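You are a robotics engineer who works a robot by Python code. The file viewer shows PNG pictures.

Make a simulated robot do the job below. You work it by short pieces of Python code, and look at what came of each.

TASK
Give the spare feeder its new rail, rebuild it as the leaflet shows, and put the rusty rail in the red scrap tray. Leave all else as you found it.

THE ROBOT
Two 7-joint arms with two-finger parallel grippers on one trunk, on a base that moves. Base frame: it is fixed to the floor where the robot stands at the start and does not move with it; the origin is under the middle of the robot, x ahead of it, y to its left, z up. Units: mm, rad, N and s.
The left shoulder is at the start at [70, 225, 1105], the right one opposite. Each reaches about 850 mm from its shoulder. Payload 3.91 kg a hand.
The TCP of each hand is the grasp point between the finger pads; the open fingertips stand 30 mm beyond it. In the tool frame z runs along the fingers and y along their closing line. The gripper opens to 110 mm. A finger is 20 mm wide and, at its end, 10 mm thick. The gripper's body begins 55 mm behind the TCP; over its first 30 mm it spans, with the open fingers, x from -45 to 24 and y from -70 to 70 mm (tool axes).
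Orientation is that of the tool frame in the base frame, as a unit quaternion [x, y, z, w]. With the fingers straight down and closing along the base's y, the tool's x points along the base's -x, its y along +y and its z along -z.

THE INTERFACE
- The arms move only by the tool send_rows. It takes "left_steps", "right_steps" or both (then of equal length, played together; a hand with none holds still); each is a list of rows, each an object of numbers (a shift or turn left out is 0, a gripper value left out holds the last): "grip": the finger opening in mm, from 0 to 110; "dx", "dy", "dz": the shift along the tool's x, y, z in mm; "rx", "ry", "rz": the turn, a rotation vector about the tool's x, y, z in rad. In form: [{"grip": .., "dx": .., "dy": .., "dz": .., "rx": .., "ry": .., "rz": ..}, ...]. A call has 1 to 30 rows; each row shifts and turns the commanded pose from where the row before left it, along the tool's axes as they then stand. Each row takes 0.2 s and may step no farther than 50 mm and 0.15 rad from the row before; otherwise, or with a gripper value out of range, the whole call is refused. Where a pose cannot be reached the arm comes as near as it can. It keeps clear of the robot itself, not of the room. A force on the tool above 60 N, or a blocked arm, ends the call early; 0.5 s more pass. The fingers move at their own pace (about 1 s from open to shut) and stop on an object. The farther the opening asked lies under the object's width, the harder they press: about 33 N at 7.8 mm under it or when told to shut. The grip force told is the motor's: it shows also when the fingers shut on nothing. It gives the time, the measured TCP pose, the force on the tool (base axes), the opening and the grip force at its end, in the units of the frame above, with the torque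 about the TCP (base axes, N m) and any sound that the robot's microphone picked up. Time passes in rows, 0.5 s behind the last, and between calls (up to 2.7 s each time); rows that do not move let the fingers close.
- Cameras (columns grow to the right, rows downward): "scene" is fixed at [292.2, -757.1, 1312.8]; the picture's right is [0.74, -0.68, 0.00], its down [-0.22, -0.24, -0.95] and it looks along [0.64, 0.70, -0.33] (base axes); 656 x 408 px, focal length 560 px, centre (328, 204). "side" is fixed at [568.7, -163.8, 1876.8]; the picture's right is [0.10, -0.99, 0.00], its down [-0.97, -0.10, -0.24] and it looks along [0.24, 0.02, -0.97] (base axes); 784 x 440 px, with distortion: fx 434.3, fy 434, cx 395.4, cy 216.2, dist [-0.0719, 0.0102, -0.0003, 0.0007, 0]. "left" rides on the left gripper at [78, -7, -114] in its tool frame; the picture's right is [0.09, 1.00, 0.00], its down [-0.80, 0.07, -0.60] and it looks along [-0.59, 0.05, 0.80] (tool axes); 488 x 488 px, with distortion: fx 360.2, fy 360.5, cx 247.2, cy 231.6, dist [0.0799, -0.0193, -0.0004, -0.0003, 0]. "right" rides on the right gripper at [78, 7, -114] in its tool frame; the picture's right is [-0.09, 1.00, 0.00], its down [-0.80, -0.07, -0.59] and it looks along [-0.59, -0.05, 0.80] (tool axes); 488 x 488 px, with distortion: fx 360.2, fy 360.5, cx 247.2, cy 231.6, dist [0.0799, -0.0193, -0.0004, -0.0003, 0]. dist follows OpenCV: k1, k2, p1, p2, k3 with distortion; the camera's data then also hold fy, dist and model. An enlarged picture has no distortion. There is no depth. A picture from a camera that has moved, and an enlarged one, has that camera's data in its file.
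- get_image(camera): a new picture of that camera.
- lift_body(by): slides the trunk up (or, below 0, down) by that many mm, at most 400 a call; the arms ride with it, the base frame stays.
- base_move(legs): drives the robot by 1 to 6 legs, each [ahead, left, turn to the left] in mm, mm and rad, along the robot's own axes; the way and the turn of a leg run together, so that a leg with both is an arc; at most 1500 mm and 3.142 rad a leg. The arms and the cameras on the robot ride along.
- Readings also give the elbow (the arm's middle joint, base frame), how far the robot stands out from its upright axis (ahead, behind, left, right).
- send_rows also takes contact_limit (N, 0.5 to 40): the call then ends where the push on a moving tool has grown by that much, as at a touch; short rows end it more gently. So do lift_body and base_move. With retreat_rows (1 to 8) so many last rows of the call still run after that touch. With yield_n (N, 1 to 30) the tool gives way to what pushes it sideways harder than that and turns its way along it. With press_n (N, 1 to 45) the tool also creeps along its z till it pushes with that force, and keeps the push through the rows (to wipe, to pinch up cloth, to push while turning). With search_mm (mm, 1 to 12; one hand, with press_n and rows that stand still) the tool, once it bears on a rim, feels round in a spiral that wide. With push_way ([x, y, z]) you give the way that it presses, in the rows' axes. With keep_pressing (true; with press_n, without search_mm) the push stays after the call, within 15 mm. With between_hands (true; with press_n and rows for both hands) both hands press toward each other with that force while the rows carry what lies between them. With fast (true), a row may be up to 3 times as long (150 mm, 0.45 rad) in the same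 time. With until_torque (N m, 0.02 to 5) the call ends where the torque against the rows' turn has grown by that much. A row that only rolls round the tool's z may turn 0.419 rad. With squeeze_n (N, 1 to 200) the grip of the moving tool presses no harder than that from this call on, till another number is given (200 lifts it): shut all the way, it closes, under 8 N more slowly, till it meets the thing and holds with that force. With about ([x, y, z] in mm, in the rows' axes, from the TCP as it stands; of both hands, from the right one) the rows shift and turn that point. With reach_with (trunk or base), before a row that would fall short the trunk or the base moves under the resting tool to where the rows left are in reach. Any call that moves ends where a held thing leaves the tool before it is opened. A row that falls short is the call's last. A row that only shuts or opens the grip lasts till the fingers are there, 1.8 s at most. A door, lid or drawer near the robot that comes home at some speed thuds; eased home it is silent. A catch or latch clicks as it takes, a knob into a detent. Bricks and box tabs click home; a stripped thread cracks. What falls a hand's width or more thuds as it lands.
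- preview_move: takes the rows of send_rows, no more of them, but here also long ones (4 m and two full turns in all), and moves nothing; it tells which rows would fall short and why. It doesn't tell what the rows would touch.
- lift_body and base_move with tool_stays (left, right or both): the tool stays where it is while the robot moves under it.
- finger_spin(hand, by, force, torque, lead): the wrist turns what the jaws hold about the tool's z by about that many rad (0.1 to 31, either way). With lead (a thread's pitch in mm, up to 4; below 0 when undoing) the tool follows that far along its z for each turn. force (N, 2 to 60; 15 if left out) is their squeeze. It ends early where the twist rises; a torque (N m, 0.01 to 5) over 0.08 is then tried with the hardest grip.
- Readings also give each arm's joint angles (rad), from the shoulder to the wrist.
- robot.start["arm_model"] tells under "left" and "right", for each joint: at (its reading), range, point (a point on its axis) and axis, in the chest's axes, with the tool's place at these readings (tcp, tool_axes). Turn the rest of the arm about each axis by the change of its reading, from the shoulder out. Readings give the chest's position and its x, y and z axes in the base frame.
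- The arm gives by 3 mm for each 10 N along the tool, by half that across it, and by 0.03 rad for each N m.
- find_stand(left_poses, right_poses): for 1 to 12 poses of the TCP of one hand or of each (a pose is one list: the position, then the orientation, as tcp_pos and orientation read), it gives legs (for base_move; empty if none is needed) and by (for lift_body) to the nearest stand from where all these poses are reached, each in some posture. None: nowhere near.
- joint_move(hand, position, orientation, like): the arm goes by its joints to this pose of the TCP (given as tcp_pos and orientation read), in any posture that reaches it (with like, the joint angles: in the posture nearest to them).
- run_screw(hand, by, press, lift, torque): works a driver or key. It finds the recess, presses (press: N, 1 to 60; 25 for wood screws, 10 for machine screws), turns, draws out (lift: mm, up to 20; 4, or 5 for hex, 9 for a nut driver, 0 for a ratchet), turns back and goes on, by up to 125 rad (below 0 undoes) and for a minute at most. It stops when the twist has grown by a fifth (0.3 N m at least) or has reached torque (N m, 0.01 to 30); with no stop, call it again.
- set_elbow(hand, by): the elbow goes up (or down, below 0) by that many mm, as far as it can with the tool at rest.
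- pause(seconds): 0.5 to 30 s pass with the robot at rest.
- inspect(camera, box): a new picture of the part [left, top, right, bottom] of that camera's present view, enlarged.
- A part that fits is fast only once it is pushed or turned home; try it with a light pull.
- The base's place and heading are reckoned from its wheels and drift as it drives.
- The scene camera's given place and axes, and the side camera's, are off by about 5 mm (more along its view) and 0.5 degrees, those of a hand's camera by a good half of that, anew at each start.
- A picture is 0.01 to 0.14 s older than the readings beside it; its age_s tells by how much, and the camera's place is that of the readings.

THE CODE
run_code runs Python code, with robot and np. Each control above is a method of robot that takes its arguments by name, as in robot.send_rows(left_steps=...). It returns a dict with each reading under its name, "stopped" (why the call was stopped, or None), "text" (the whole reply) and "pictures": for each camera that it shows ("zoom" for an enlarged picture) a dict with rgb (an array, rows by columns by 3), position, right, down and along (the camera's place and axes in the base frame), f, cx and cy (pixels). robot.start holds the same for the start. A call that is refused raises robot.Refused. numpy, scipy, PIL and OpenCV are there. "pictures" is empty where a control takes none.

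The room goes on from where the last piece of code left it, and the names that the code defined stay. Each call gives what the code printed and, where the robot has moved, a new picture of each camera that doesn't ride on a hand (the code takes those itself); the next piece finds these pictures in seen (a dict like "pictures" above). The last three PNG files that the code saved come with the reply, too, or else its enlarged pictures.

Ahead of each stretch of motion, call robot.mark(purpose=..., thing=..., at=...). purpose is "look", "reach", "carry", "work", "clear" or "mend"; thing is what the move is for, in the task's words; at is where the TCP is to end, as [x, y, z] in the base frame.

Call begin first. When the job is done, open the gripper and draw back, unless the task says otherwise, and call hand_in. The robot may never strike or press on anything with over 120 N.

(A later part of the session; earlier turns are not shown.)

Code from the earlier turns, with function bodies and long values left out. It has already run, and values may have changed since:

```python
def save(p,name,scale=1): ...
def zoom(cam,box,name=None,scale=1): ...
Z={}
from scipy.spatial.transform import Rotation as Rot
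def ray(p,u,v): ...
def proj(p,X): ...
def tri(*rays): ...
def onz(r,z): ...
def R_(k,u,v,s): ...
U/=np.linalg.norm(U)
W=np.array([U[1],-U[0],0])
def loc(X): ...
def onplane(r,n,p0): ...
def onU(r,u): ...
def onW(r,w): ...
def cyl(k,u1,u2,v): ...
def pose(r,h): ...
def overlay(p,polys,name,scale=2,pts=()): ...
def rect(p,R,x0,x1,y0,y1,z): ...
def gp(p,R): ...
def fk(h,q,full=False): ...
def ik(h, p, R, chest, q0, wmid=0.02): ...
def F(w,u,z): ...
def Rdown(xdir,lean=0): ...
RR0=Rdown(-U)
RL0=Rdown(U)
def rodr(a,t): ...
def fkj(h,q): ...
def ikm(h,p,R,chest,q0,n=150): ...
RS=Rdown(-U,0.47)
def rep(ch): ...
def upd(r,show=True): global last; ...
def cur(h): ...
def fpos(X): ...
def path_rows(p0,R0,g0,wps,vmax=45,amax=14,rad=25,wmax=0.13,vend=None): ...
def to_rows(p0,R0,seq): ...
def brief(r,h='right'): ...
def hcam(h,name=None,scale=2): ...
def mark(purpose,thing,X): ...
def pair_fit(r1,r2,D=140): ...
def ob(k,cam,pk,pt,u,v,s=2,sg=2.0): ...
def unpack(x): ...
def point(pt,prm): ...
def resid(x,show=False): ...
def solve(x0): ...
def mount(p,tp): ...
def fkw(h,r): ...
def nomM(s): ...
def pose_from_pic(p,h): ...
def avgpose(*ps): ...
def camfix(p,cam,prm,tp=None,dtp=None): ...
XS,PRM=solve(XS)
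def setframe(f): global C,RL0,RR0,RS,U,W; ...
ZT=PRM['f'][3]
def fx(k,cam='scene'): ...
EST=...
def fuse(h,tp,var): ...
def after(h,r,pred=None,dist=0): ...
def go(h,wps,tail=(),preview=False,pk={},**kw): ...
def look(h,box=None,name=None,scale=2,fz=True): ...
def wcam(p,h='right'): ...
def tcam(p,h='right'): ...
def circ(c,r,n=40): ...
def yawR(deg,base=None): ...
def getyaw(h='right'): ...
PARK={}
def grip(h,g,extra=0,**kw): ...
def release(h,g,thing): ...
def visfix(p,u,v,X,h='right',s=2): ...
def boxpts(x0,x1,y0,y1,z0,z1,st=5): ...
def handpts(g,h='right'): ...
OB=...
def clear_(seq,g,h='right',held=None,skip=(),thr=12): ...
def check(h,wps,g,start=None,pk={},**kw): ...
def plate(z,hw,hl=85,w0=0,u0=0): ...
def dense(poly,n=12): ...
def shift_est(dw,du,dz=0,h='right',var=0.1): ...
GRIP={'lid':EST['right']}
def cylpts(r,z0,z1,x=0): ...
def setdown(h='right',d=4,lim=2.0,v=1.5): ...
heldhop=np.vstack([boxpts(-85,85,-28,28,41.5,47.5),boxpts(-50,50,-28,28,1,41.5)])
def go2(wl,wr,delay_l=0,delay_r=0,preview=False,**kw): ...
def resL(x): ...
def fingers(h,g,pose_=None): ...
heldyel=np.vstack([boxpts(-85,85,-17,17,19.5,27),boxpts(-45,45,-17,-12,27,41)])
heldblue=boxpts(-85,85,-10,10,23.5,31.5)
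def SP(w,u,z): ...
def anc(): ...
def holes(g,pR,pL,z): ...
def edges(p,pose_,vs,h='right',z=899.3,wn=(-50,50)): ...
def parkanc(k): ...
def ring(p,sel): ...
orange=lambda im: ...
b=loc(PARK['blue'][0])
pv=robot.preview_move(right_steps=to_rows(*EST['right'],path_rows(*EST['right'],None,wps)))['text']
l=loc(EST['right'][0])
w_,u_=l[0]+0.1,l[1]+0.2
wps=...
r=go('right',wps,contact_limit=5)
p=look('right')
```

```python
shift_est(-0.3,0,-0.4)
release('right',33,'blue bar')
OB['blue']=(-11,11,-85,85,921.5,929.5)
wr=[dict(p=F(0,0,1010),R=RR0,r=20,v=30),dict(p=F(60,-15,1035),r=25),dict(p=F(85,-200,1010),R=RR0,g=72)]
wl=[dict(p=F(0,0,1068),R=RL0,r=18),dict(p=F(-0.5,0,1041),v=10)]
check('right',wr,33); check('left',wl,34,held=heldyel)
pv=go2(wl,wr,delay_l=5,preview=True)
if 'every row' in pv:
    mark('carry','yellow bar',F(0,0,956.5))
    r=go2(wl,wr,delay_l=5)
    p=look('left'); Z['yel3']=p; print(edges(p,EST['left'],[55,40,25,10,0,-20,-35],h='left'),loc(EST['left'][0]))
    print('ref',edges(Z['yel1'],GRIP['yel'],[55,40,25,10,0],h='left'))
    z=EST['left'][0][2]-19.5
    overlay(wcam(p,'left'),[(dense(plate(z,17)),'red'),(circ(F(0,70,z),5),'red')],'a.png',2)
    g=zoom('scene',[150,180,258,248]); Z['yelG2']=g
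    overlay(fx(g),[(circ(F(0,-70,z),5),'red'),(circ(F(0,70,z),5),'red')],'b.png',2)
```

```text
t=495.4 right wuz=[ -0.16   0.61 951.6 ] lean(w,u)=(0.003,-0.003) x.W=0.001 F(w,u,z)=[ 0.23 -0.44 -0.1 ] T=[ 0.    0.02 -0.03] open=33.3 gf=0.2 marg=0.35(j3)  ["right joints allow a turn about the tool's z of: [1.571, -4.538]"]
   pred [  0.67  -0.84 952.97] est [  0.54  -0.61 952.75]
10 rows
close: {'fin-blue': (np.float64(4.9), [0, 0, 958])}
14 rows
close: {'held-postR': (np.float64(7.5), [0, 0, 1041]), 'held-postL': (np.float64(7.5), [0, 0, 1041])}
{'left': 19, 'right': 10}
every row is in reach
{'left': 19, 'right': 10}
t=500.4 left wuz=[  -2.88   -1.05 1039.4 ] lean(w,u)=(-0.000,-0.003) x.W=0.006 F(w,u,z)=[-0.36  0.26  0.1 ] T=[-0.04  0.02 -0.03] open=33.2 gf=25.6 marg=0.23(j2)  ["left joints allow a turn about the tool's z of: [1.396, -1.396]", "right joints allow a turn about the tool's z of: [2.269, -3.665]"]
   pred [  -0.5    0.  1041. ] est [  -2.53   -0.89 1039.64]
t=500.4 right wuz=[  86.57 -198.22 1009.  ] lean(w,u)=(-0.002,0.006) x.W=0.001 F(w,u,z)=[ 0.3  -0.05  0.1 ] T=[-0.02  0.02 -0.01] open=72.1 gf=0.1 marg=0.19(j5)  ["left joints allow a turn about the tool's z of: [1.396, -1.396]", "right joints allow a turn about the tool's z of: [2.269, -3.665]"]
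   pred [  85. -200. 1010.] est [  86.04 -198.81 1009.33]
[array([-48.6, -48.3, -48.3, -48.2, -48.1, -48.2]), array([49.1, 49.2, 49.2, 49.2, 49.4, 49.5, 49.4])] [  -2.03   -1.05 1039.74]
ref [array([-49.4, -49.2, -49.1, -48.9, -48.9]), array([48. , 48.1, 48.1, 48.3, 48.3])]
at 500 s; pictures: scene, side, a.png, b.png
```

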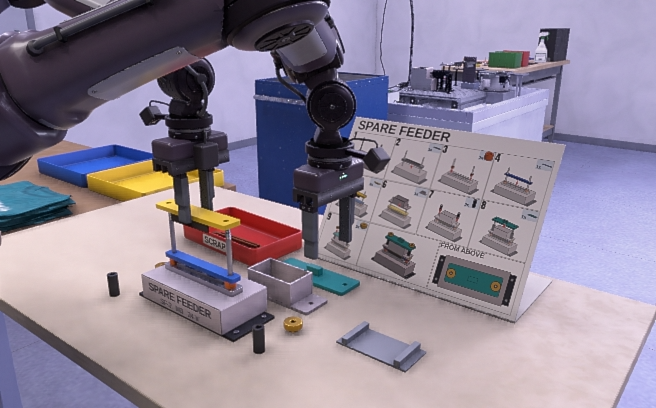

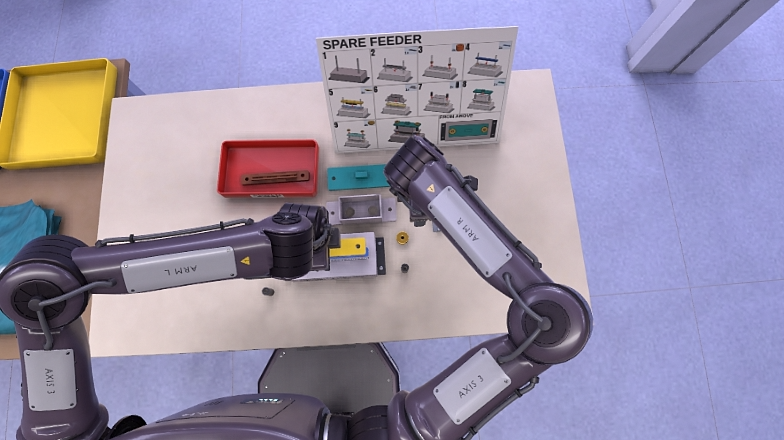

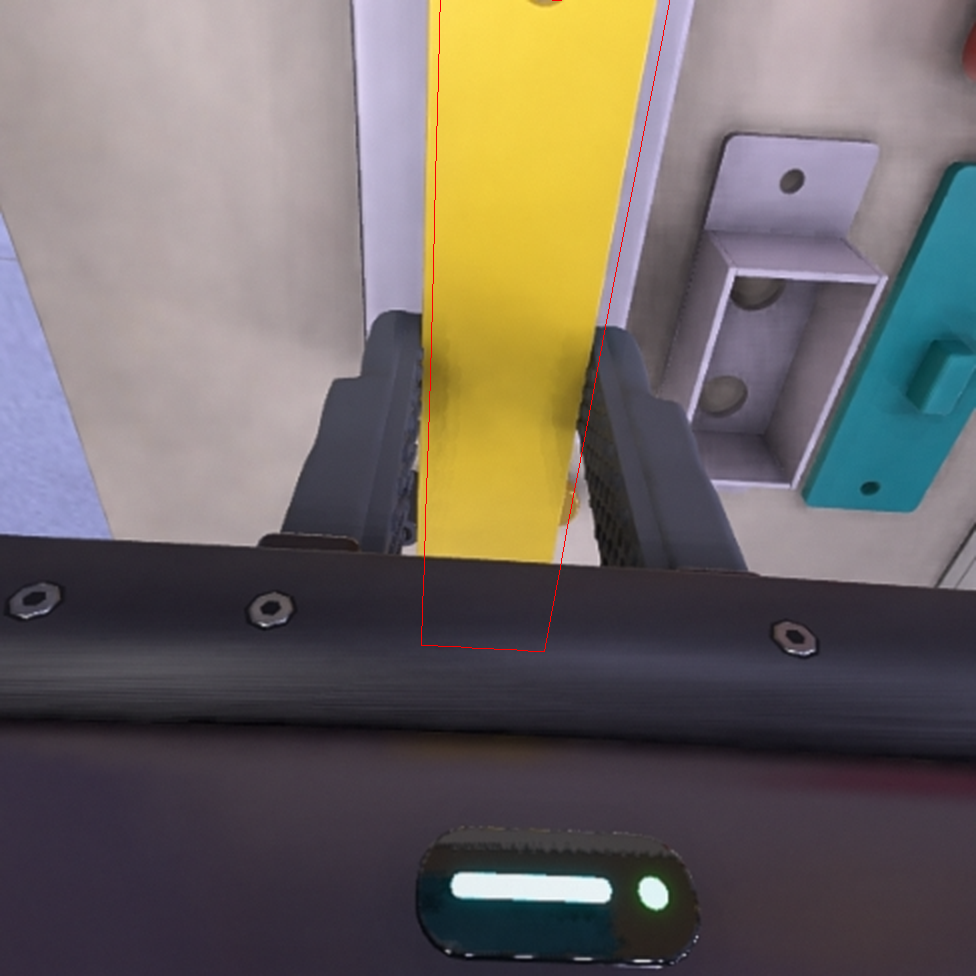

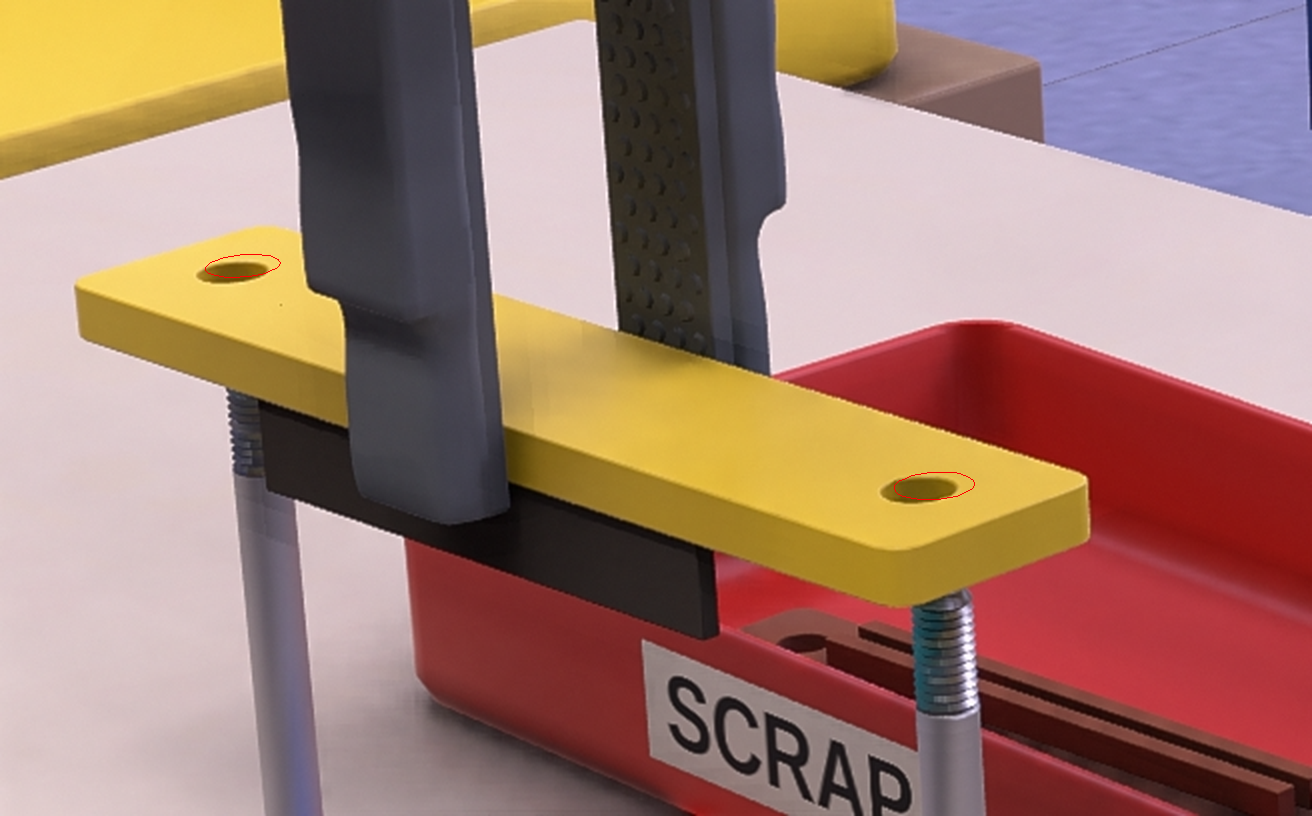

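```python
holes(Z['yelG2'],(919,489),(232,271.5),z)
l=loc(EST['left'][0]); x=EST['left'][1].apply([1,0,0]); print(l,x@W, GRIP['yel'][1].apply([1,0,0])@W)
```

```text
hole -70 dw,du [-1.96  0.62] across view -1.89 (dir w,u = 0.76,-0.66), along view -0.81 (= dz -0.30)
hole 70 dw,du [-2.43 -0.89] across view -1.47 (dir w,u = 0.82,-0.58), along view -2.13 (= dz -0.69)
[  -2.03   -1.05 1039.74] 0.003794312179622442 0.000663363535621646
at 500 s; pictures: none, as the robot has not moved
```

```python
w_,u_=l[0]+2.35,l[1]+0.45
RY=Rot.from_euler('z',0.001)*RL0
wl=[dict(p=F(w_,u_,1038),R=RY,v=3,r=0.5),dict(p=F(w_,u_,1025),v=4,r=0.5),dict(p=F(w_,u_,964),v=25,r=0.5),dict(p=F(w_,u_,955.2),v=4)]
r=go('left',wl,contact_limit=5)
p=look('left'); overlay(wcam(p,'left'),[(circ(F(0,70,ZT),3),'red'),(dense(plate(937,17)),'red')],'a.png',1.2)
g=zoom('scene',[148,225,256,293],'b.png',2)
```

```text
t=502.5 left wuz=[   1.16   -1.74 1017.3 ] lean(w,u)=(0.003,0.005) x.W=-0.004 F(w,u,z)=[-0.1  -0.59 -0.8 ] T=[ 0.    0.   -0.03] open=33.2 gf=24.8 marg=0.21(j2) stopped in row 6 (left hand): the force on the tool changed by as much as was asked; the commanded pose now lies on the row's line, as far along as the tool got ["left joints allow a turn about the tool's z of: [1.222, -1.396]", "stopped in row 6 (left hand): the force on the tool changed by as much as was asked; the commanded pose now lies on the row's line, as far along as the tool got"]
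   pred [  0.32  -0.6  955.2 ] est [   1.16   -1.74 1017.3 ]
at 502 s; pictures: scene, side, a.png, b.png
```

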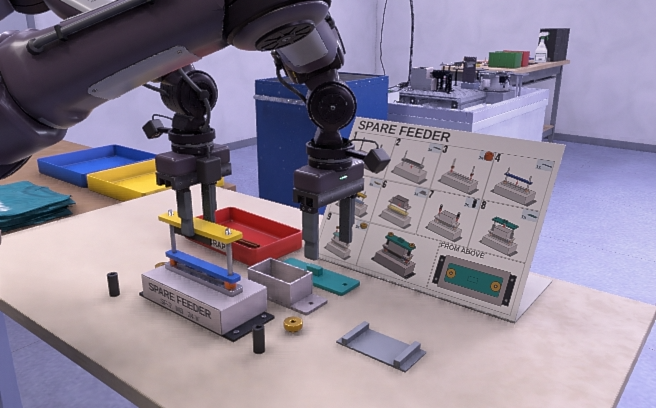

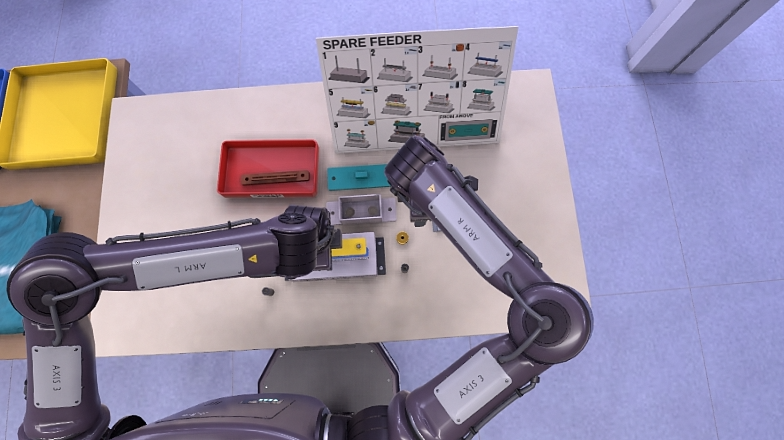

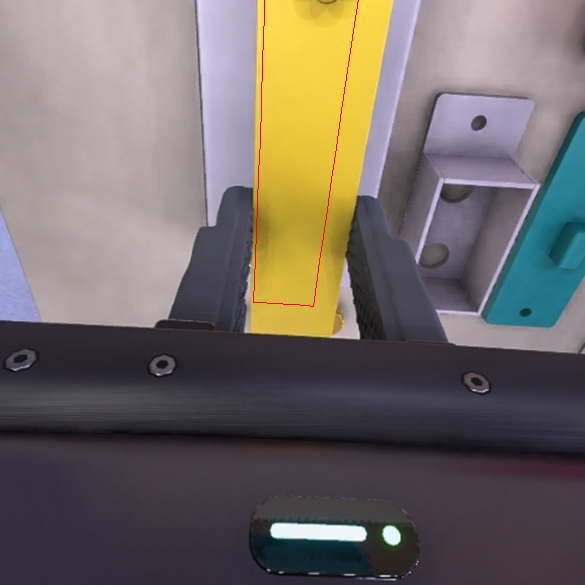

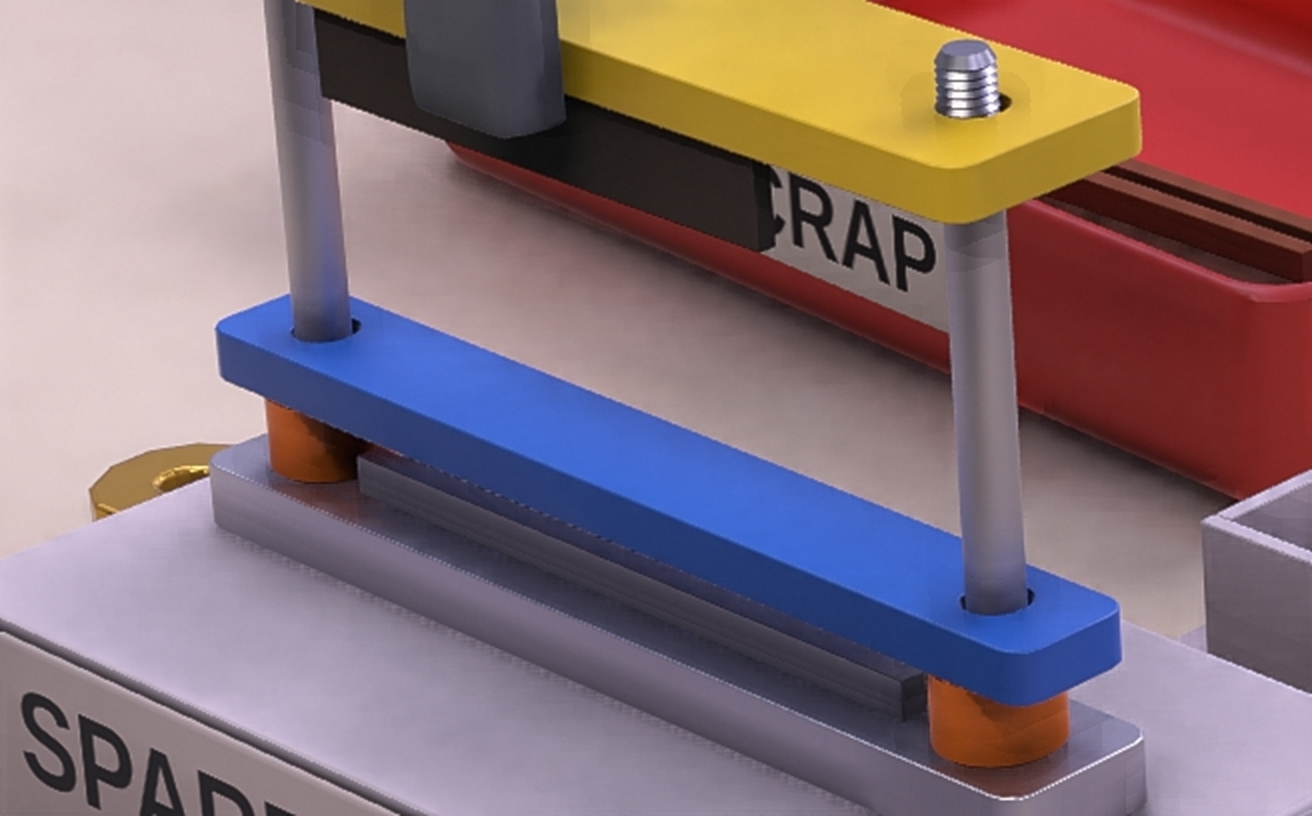

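```python
g=zoom('scene',[150,195,258,263]); Z['yelG3']=g; z=EST['left'][0][2]-19.5
print(edges(p,EST['left'],[55,40,25,10,0,-20,-35],h='left'),loc(EST['left'][0]))
overlay(fx(g),[(circ(F(0,-70,z),5),'red'),(circ(F(0,70,z),5),'red')],'b.png',2)
```

```text
[array([-48.3, -48.3, -48. , -48.2, -48. , -48. ]), array([49.4, 49.4, 49.5, 49.5, 49.5, 49.7, 49.4])] [   1.37   -1.26 1017.74]
at 502 s; pictures: b.png
```

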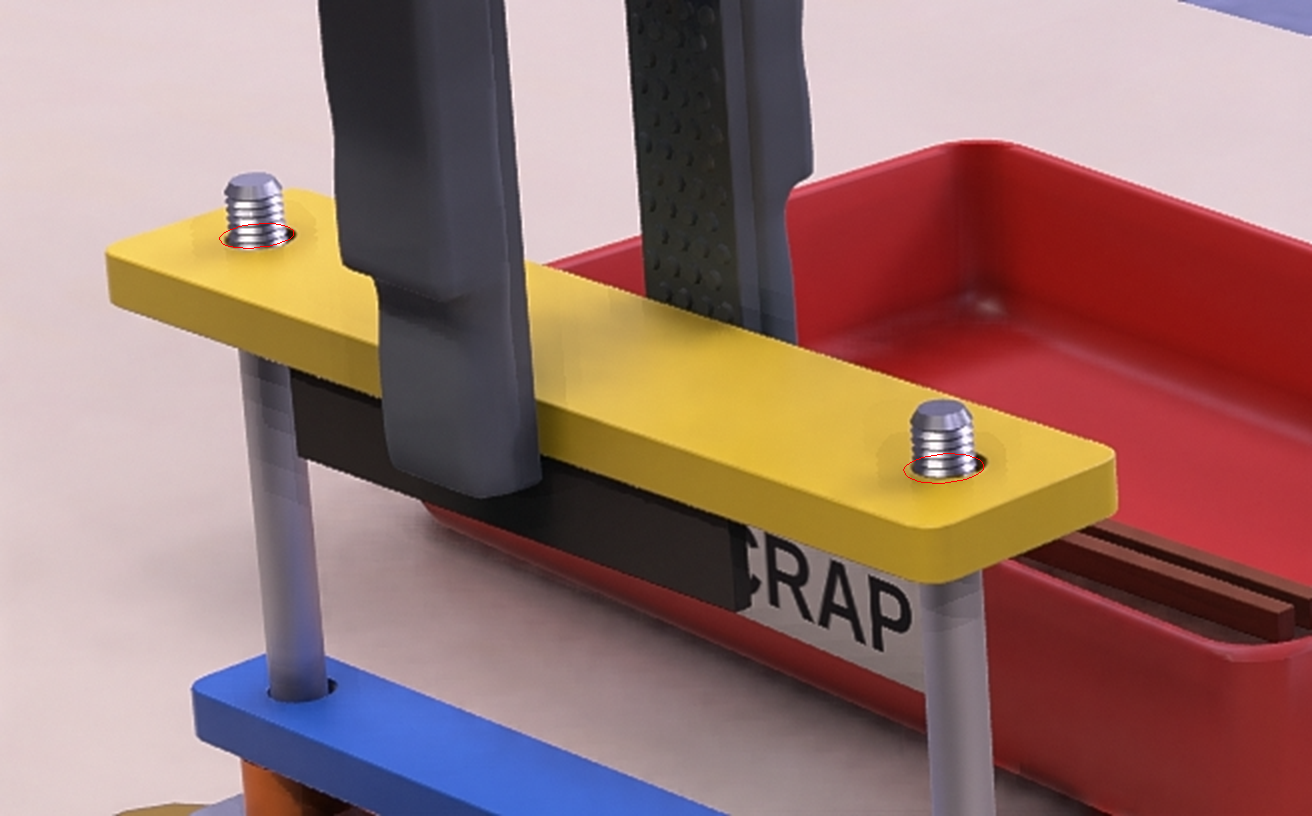

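```python
l=loc(EST['left'][0]); w_,u_=l[0]-0.65,l[1]; RY=EST['left'][1]
RY=RY*Rot.from_rotvec(0.5*(RY.inv()*RL0).as_rotvec())
wl=[dict(p=F(w_,u_,1014),R=RY,v=4,r=0.5),dict(p=F(w_,u_,964),v=20,r=0.5),dict(p=F(w_,u_,955.2),v=4)]
r=go('left',wl,contact_limit=7)
p=look('left'); overlay(wcam(p,'left'),[(circ(F(0,70,ZT),3),'red'),(dense(plate(937,17)),'red')],'a.png',1.2)
g=zoom('scene',[148,225,256,293],'b.png',2)
```

```text
t=505.5 left wuz=[  1.07   0.1  957.6 ] lean(w,u)=(-0.005,0.012) x.W=-0.006 F(w,u,z)=[-0.47 -1.54  4.  ] T=[0.33 0.03 0.02] open=33.1 gf=25.5 marg=0.17(j2)  ["left joints allow a turn about the tool's z of: [1.047, -1.396]"]
   pred [  0.72  -1.26 955.2 ] est [  0.86  -0.71 956.17]
at 505 s; pictures: scene, side, a.png, b.png
```

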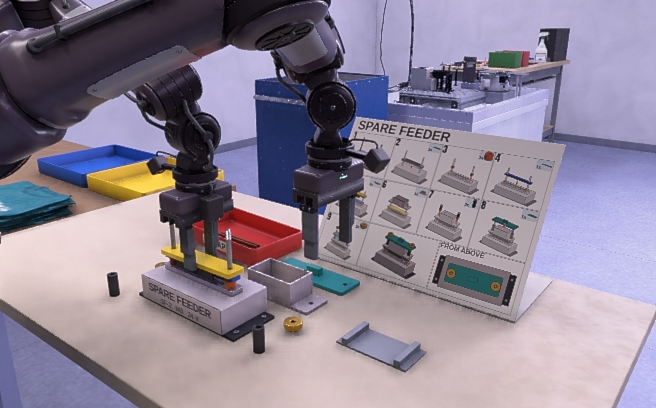

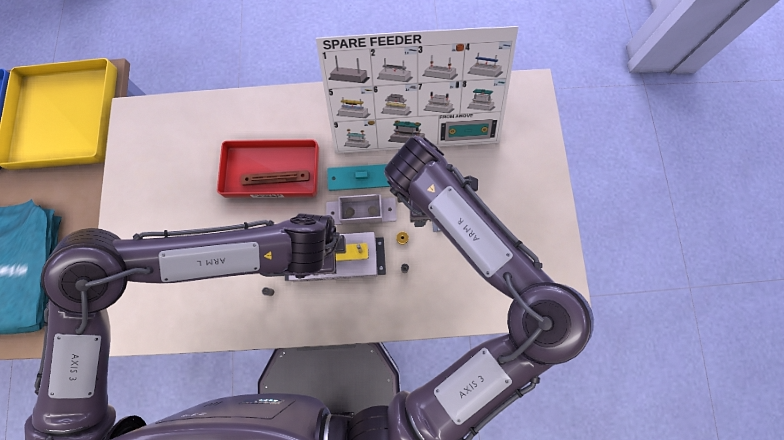

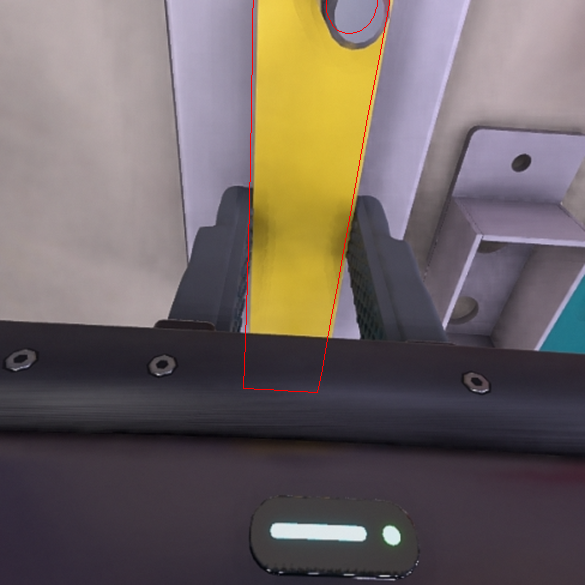

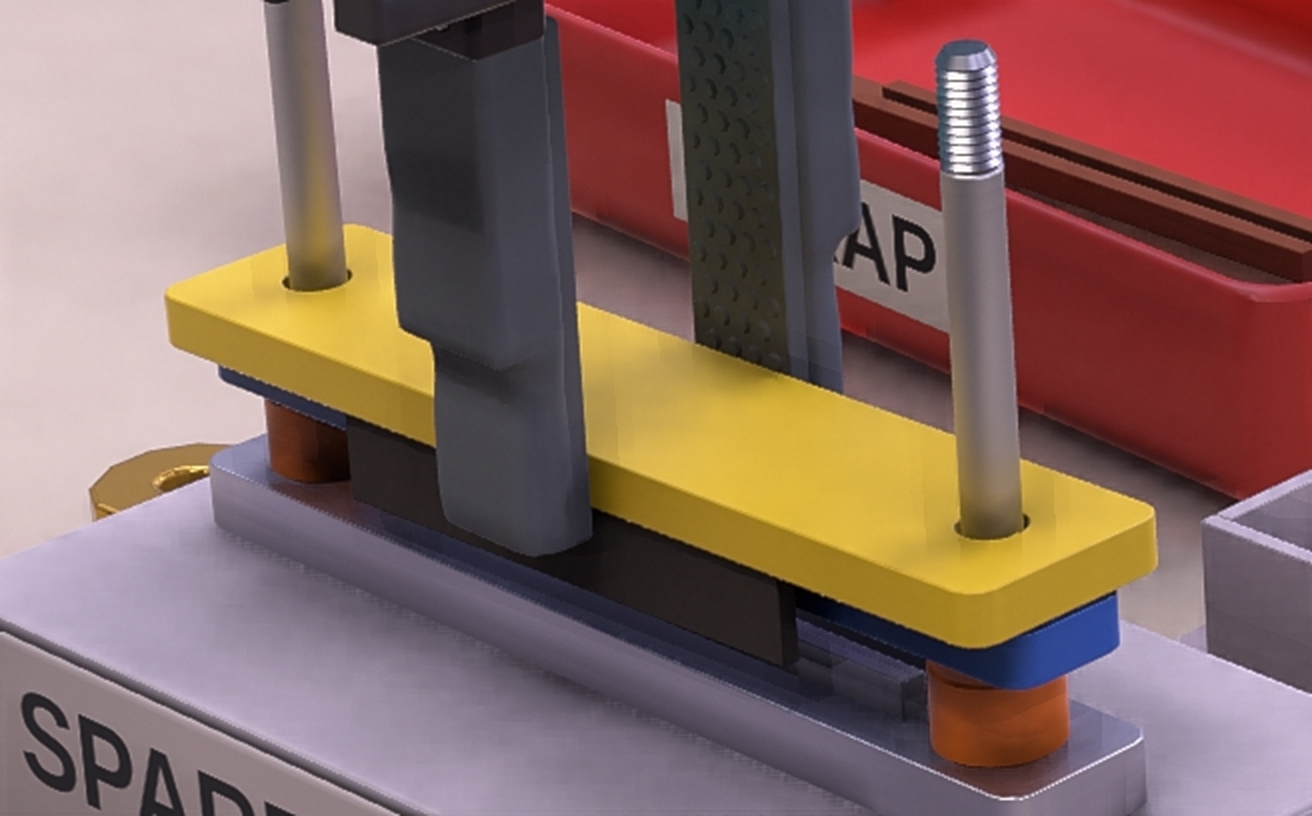

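```python
release('left',48,'yellow bar')
g=zoom('scene',[148,225,256,293],'b.png',2)
OB['yellow']=(-18,18,-85,85,929.5,937)
hp=loc(PARK['hop'][0]); print(hp)
```

```text
t=506.4 left wuz=[  2.58   0.04 957.  ] lean(w,u)=(-0.000,0.013) x.W=-0.001 F(w,u,z)=[-0.16  0.84 -0.2 ] T=[-0.03 -0.04  0.01] open=47.8 gf=0.1 marg=0.17(j2)  ["left joints allow a turn about the tool's z of: [1.047, -1.396]"]
   pred [  1.29  -0.63 956.82] est [  1.61  -0.46 956.87]
[112.65 -68.78 897.5 ]
at 506 s; pictures: scene, side, b.png
```

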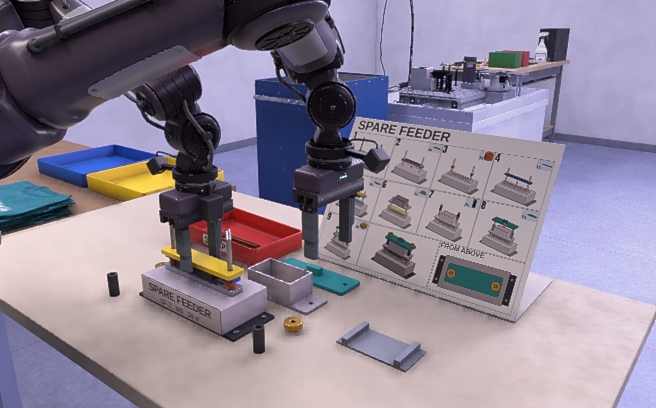

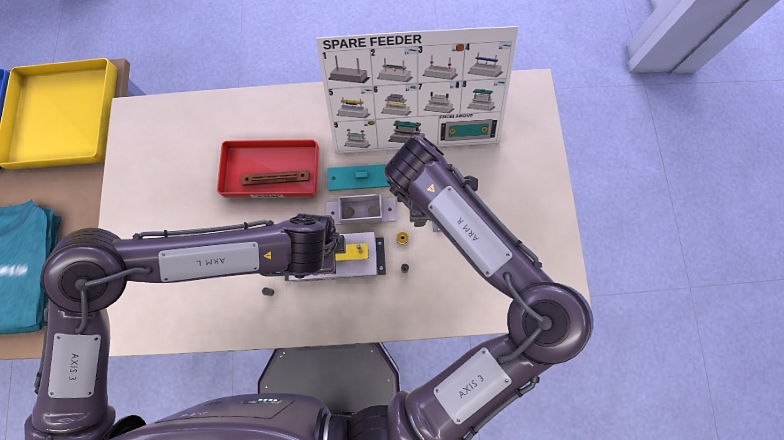

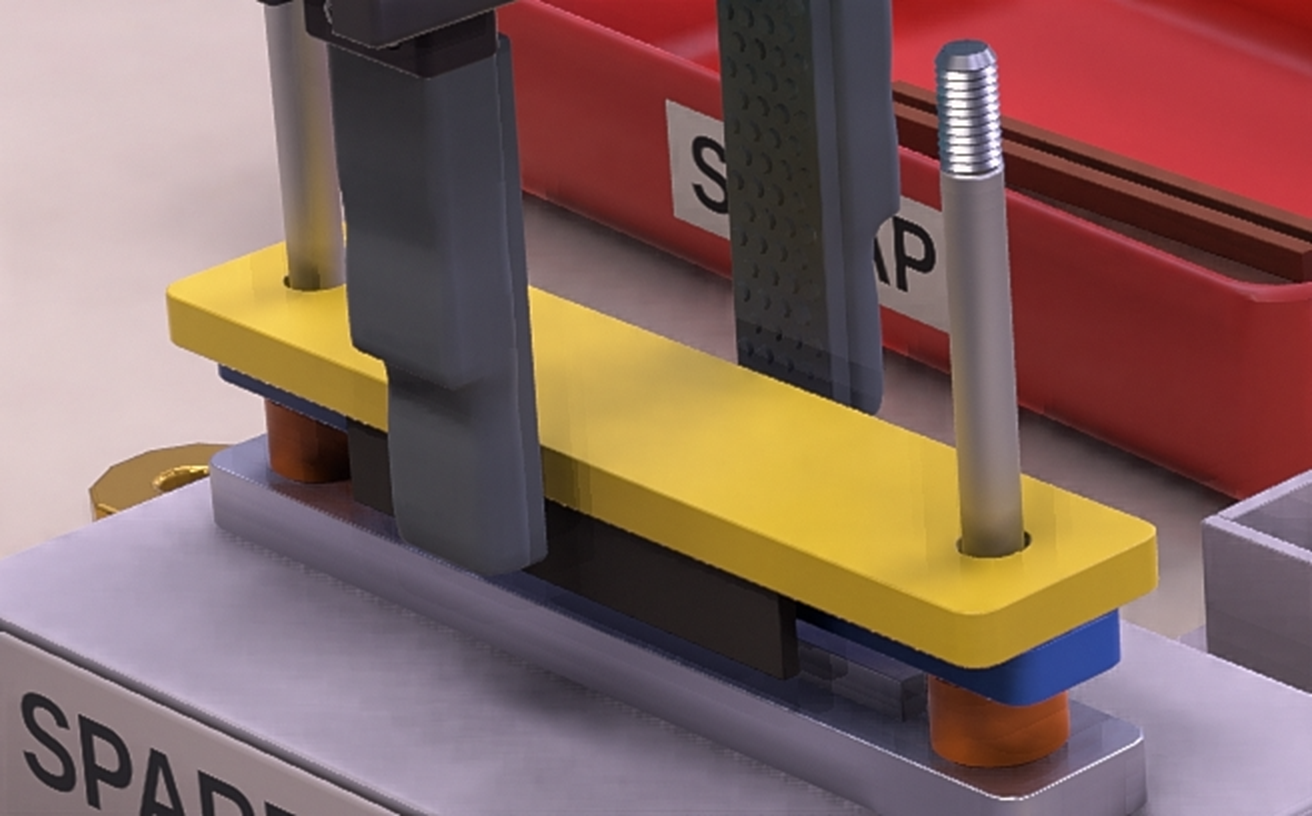

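```python
wl=[dict(p=F(1,0,1068),R=RL0,r=25,v=35),dict(p=F(0,390,1085),R=RL0)]
wr=[dict(p=F(hp[0],hp[1],965),R=RR0,r=25),dict(p=F(hp[0],hp[1],930),r=3,v=25),dict(p=F(hp[0],hp[1],897.5),v=18)]
check('left',wl,48); check('right',wr,72)
pv=go2(wl,wr,delay_r=6,preview=True)
if 'every row' in pv:
    mark('reach','hopper',F(hp[0],hp[1],897.5))
    r=go2(wl,wr,delay_r=6)
    p=look('right'); Z['hop3']=p
    overlay(wcam(p),[(dense(plate(896.3,28,50,hp[0],hp[1])),'red'),(circ(F(hp[0],hp[1]-28,856),12),'red'),(circ(F(hp[0],hp[1]+28,856),12),'red')],'a.png',2)
```

```text
15 rows
close: {'fin-blue': (np.float64(11.7), [1, 0, 962]), 'fin-yellow': (np.float64(4.4), [1, 0, 962])}
9 rows
close: {'fin-hopp': (np.float64(7.3), [112, -68, 923]), 'fin-base': (np.float64(11.7), [112, -68, 902])}
{'left': 15, 'right': 15}
every row is in reach
{'left': 15, 'right': 15}
t=510.6 left wuz=[  -0.04  391.01 1080.8 ] lean(w,u)=(-0.001,-0.008) x.W=0.004 F(w,u,z)=[ 0.74 -0.43  0.5 ] T=[ 0.   -0.03  0.01] open=47.8 gf=0.1 marg=0.05(j5)  ["left joints allow a turn about the tool's z of: [4.014, -1.92]", "right joints allow a turn about the tool's z of: [2.094, -4.189]"]
   pred [   0.  390. 1085.] est [  -0.03  390.88 1081.37]
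t=510.6 right wuz=[113.03 -68.83 897.1 ] lean(w,u)=(-0.002,0.006) x.W=0.001 F(w,u,z)=[0.22 0.67 0.7 ] T=[-0.02 -0.02 -0.02] open=72.1 gf=0.0 marg=0.36(j3)  ["left joints allow a turn about the tool's z of: [4.014, -1.92]", "right joints allow a turn about the tool's z of: [2.094, -4.189]"]
   pred [112.65 -68.78 897.5 ] est [112.89 -68.81 897.24]
at 511 s; pictures: scene, side, a.png
```

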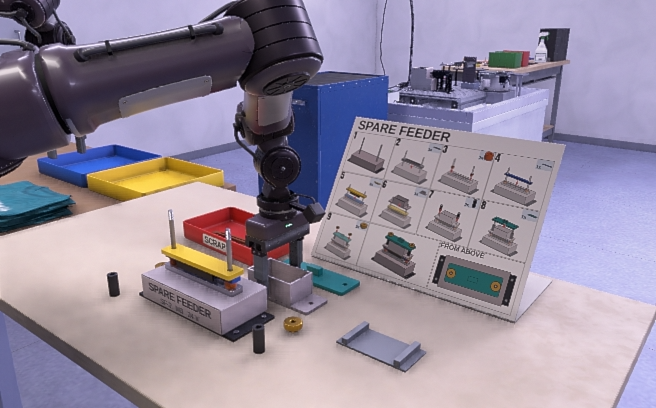

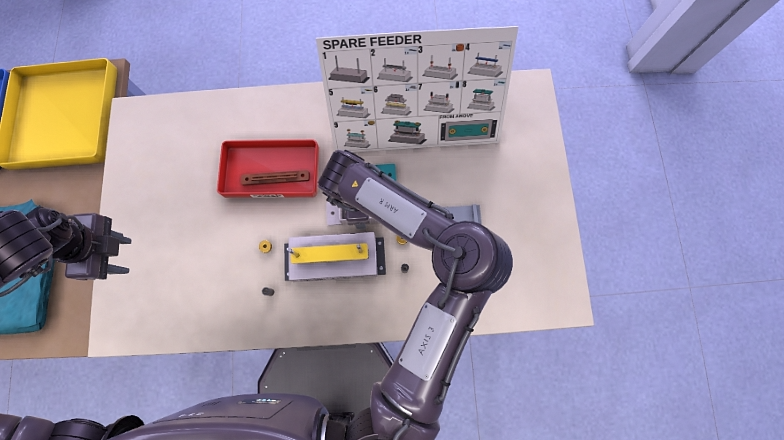

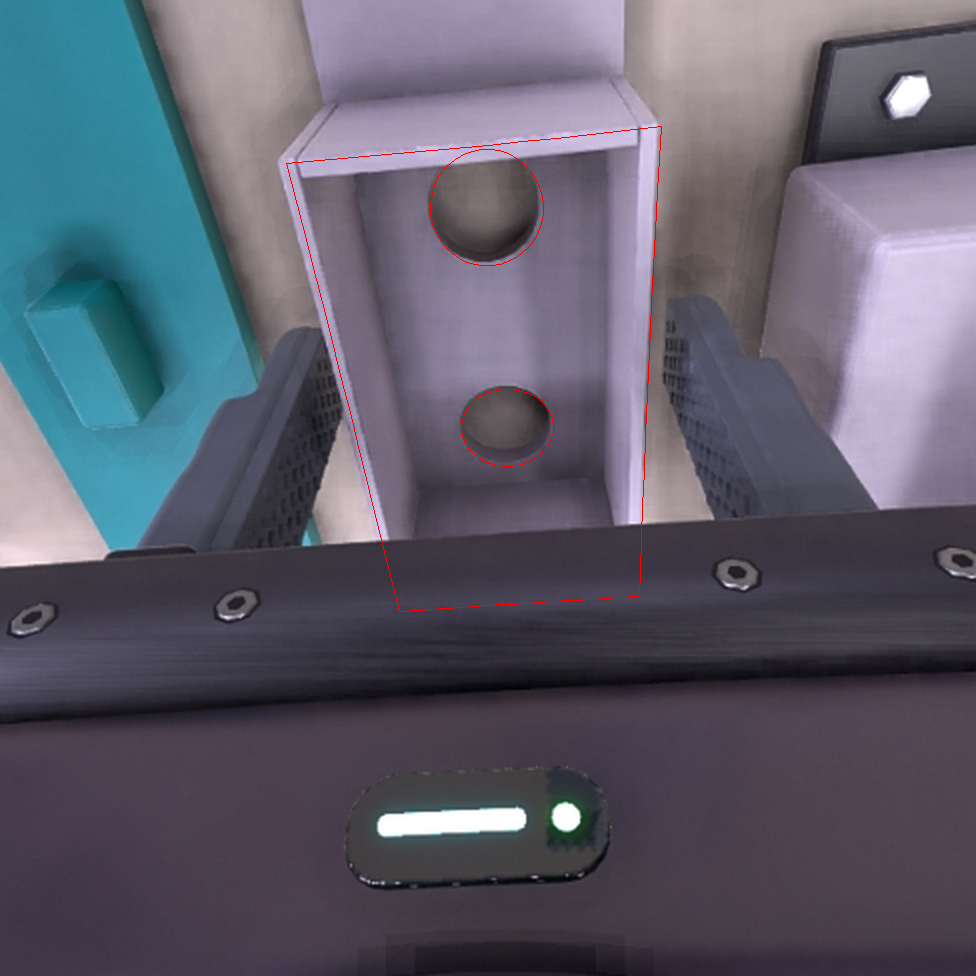

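```python
r=grip('right',0,extra=1,squeeze_n=22); l=loc(EST['right'][0])
Z['hop4']=look('right')
wps=[dict(p=F(l[0],l[1],940),R=RR0,v=25,r=15),dict(p=F(100,-55,1070),r=40),dict(p=F(0,0,1080),r=15),dict(p=F(0,0,1061),v=10)]
check('right',wps,57,held=heldhop,skip=('hopp','hopfp'))
pv=robot.preview_move(right_steps=to_rows(*EST['right'],path_rows(*EST['right'],None,wps)))['text']; print(pv)
if 'every row' in pv and np.linalg.norm(r['right_wrist_force'])<5 and 55<r['right_gripper_width']<59:
    mark('carry','hopper',F(0,0,984.5))
    r=go('right',wps); OB.pop('hopp');OB.pop('hopfp')
    p=look('right'); Z['hop5']=p; print(edges(p,EST['right'],[-55,-40,-25,-10,0,20,35]),loc(EST['right'][0]))
    z=EST['right'][0][2]-41.5
    overlay(wcam(p),[(dense(plate(z+40.3,28,50)),'red'),(circ(F(0,-28,z),12),'red'),(circ(F(0,28,z),12),'red'),(dense(plate(937,17)),'lime')],'a.png',2)
    g=zoom('scene',[150,175,258,243]); Z['hopG2']=g
    overlay(fx(g),[(circ(F(0,-70,z),5),'red'),(circ(F(0,70,z),5),'red'),(dense(plate(z+40.3,29,50)),'red')],'b.png',2)
```

```text
t=512.0 right wuz=[112.6  -68.35 897.6 ] lean(w,u)=(-0.002,-0.004) x.W=-0.001 F(w,u,z)=[ 0.26 -0.86 -0.9 ] T=[-0.01 -0.02  0.01] open=57.2 gf=19.0 marg=0.36(j3)  ["right joints allow a turn about the tool's z of: [2.094, -4.189]"]
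   pred [112.69 -69.19 897.25] est [112.66 -68.94 897.36]
11 rows
close: {'held-table': (np.float64(4.8), [112, -69, 902]), 'held-postR': (np.float64(7.0), [0, 0, 1061]), 'held-postL': (np.float64(7.0), [0, 0, 1061])}
every row is in reach
t=514.7 right wuz=[  -0.35    1.25 1060.2 ] lean(w,u)=(0.001,-0.002) x.W=-0.001 F(w,u,z)=[ 0.2  -0.03 -0.5 ] T=[ 0.02 -0.01  0.02] open=57.2 gf=19.0 marg=0.27(j5)  ["right joints allow a turn about the tool's z of: [1.571, -4.538]"]
   pred [   0.    0. 1061.] est [  -0.23    0.82 1060.48]
[array([-48.8, -51.5, -52.9, -53.8, -53.8, -53.8]), array([53.8, 53.8, 53.8, 47.6, 51.1, 51.6, 51.4])] [  -0.91    0.28 1060.54]
at 515 s; pictures: scene, side, a.png, b.png
```

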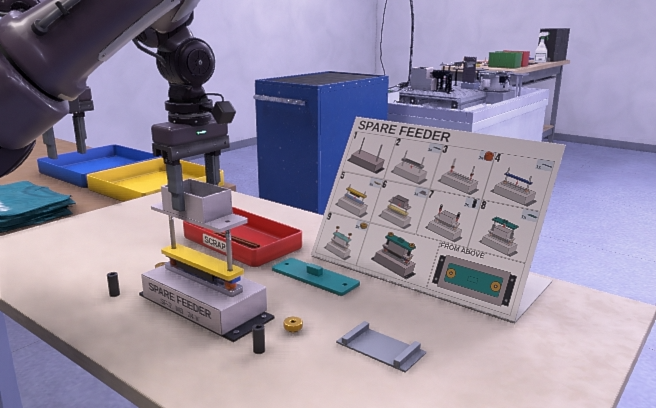

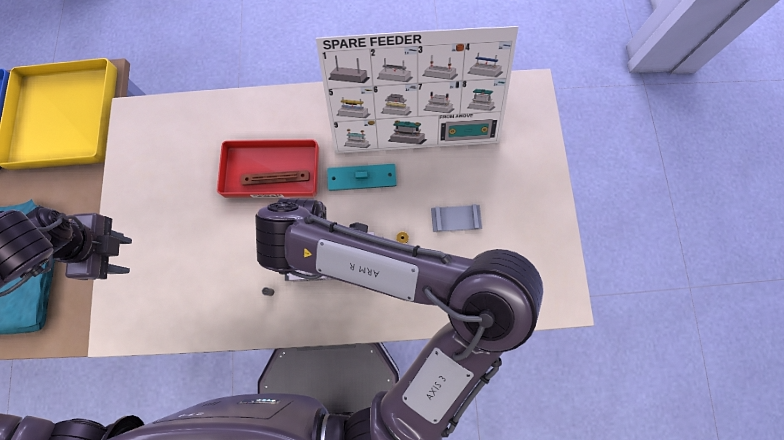

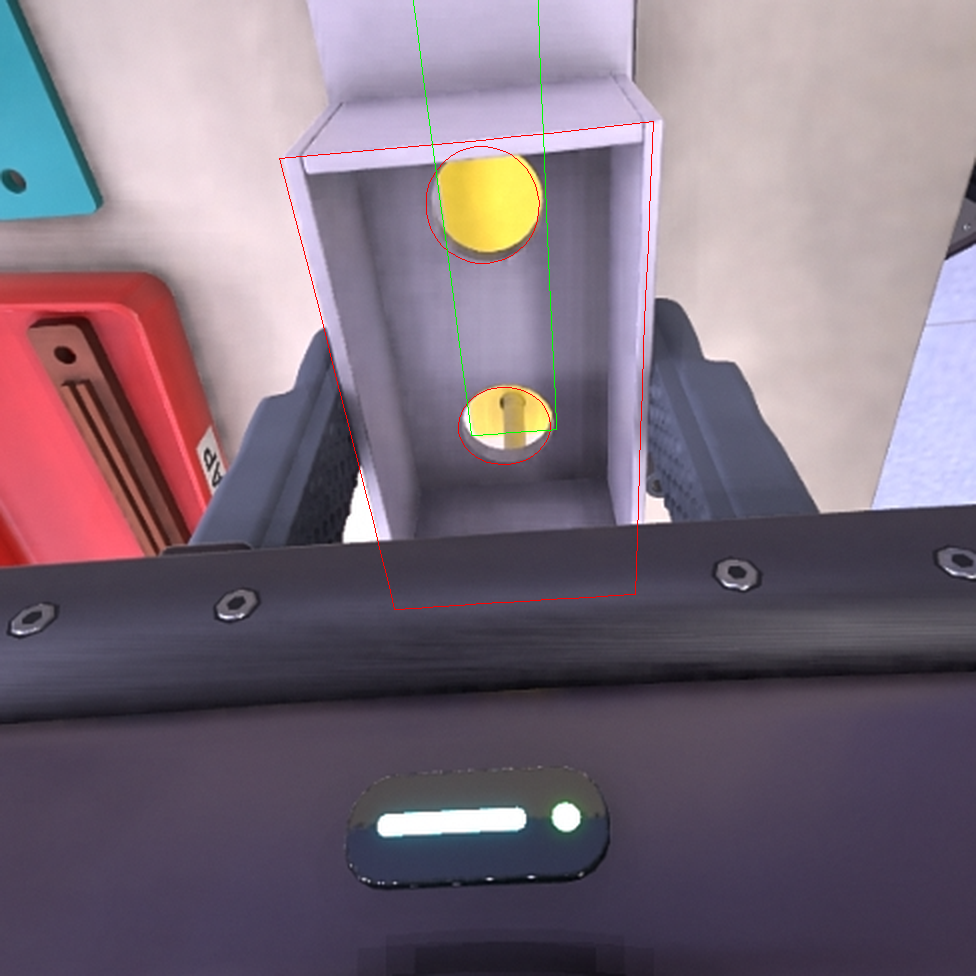

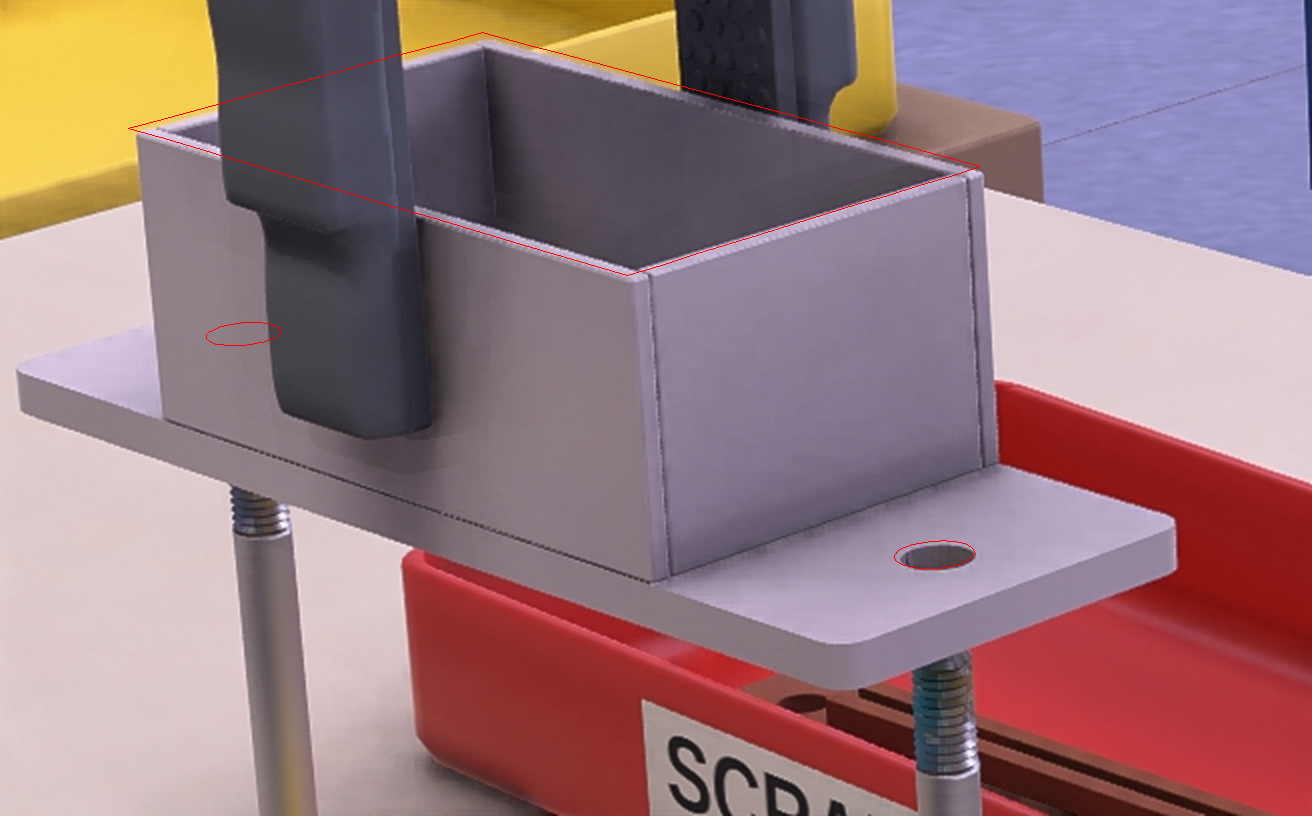

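```python
p=look('right',[222,182,284,244]); Z['hop6']=p
overlay(wcam(p),[(circ(F(0,70,937),4.7),'red'),(dense(plate(937,17)),'lime'),([F(-4,70,937),F(-4,70,1000)],'cyan'),([F(4,70,937),F(4,70,1000)],'cyan'),(circ(F(0,28,z),12),'red')],'a.png',2)
holes(Z['hopG2'],(936.5,557),(None,None),z)
```

```text
hole -70 dw,du [-0.4 -0.8] across view 0.22 (dir w,u = 0.75,-0.66), along view -0.87 (= dz -0.32)
at 515 s; pictures: a.png
```

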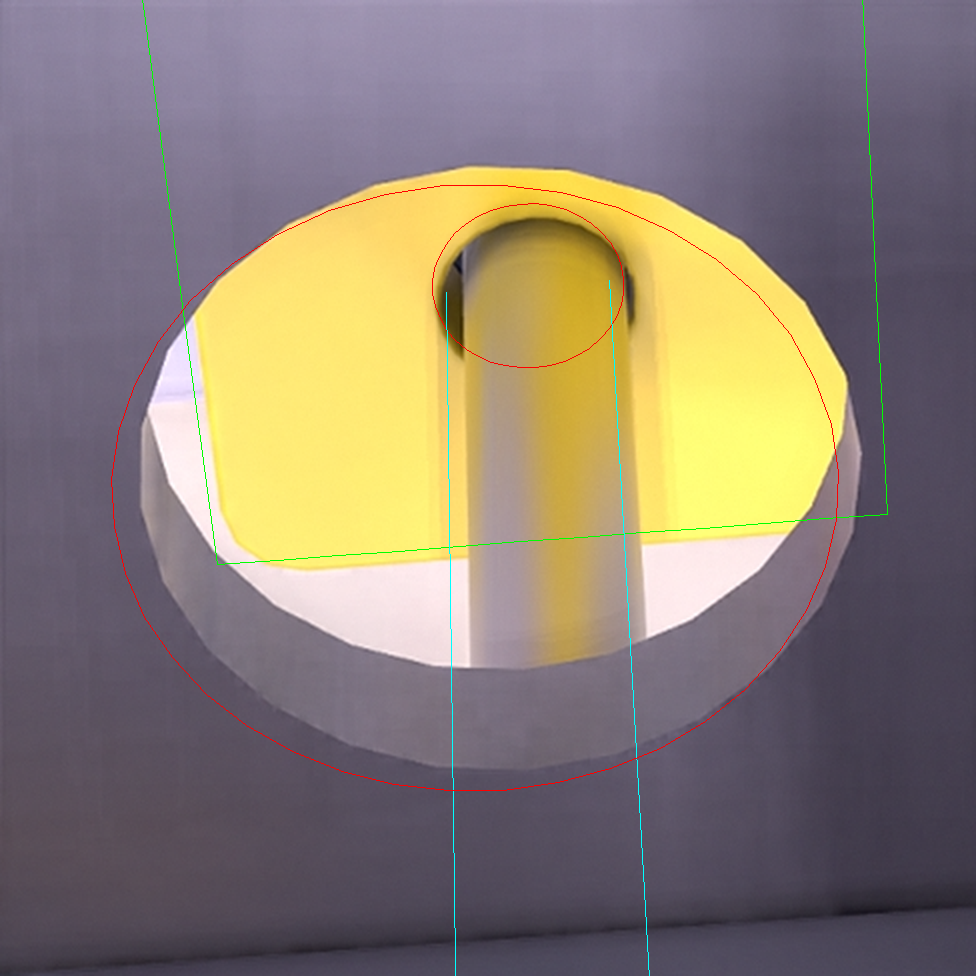

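```python
shift_est(0.8,-0.5)
l=loc(EST['right'][0]); w_,u_=l[0]+0.1,l[1]+0.7; RY=EST['right'][1]; print(l,RY.apply([1,0,0])@W)
wps=[dict(p=F(w_,u_,1057),R=RR0,v=4,r=0.5),dict(p=F(w_,u_,1046),v=4,r=0.5),dict(p=F(w_,u_,992),v=20,r=0.5),dict(p=F(w_,u_,983.6),v=4)]
r=go('right',wps,contact_limit=7)
p=look('right'); overlay(wcam(p),[(circ(F(0,-70,ZT),3),'red'),(dense(plate(983.3,28,50)),'red')],'a.png',1.2)
g=zoom('scene',[148,225,256,293],'b.png',2)
```

```text
[  -0.11   -0.22 1060.54] -0.0014964157893971593
t=516.7 right wuz=[   0.06    0.68 1038.9 ] lean(w,u)=(0.003,-0.000) x.W=-0.001 F(w,u,z)=[ 1.08 -0.79 -1.1 ] T=[ 0.   -0.05 -0.01] open=57.2 gf=19.0 marg=0.29(j5) stopped in row 6 (right hand): the force on the tool changed by as much as was asked; the commanded pose now lies on the row's line, as far along as the tool got ["right joints allow a turn about the tool's z of: [1.571, -4.538]", "stopped in row 6 (right hand): the force on the tool changed by as much as was asked; the commanded pose now lies on the row's line, as far along as the tool got"]
   pred [ -0.01   0.48 983.6 ] est [   0.06    0.68 1038.9 ]
at 517 s; pictures: scene, side, a.png, b.png
```

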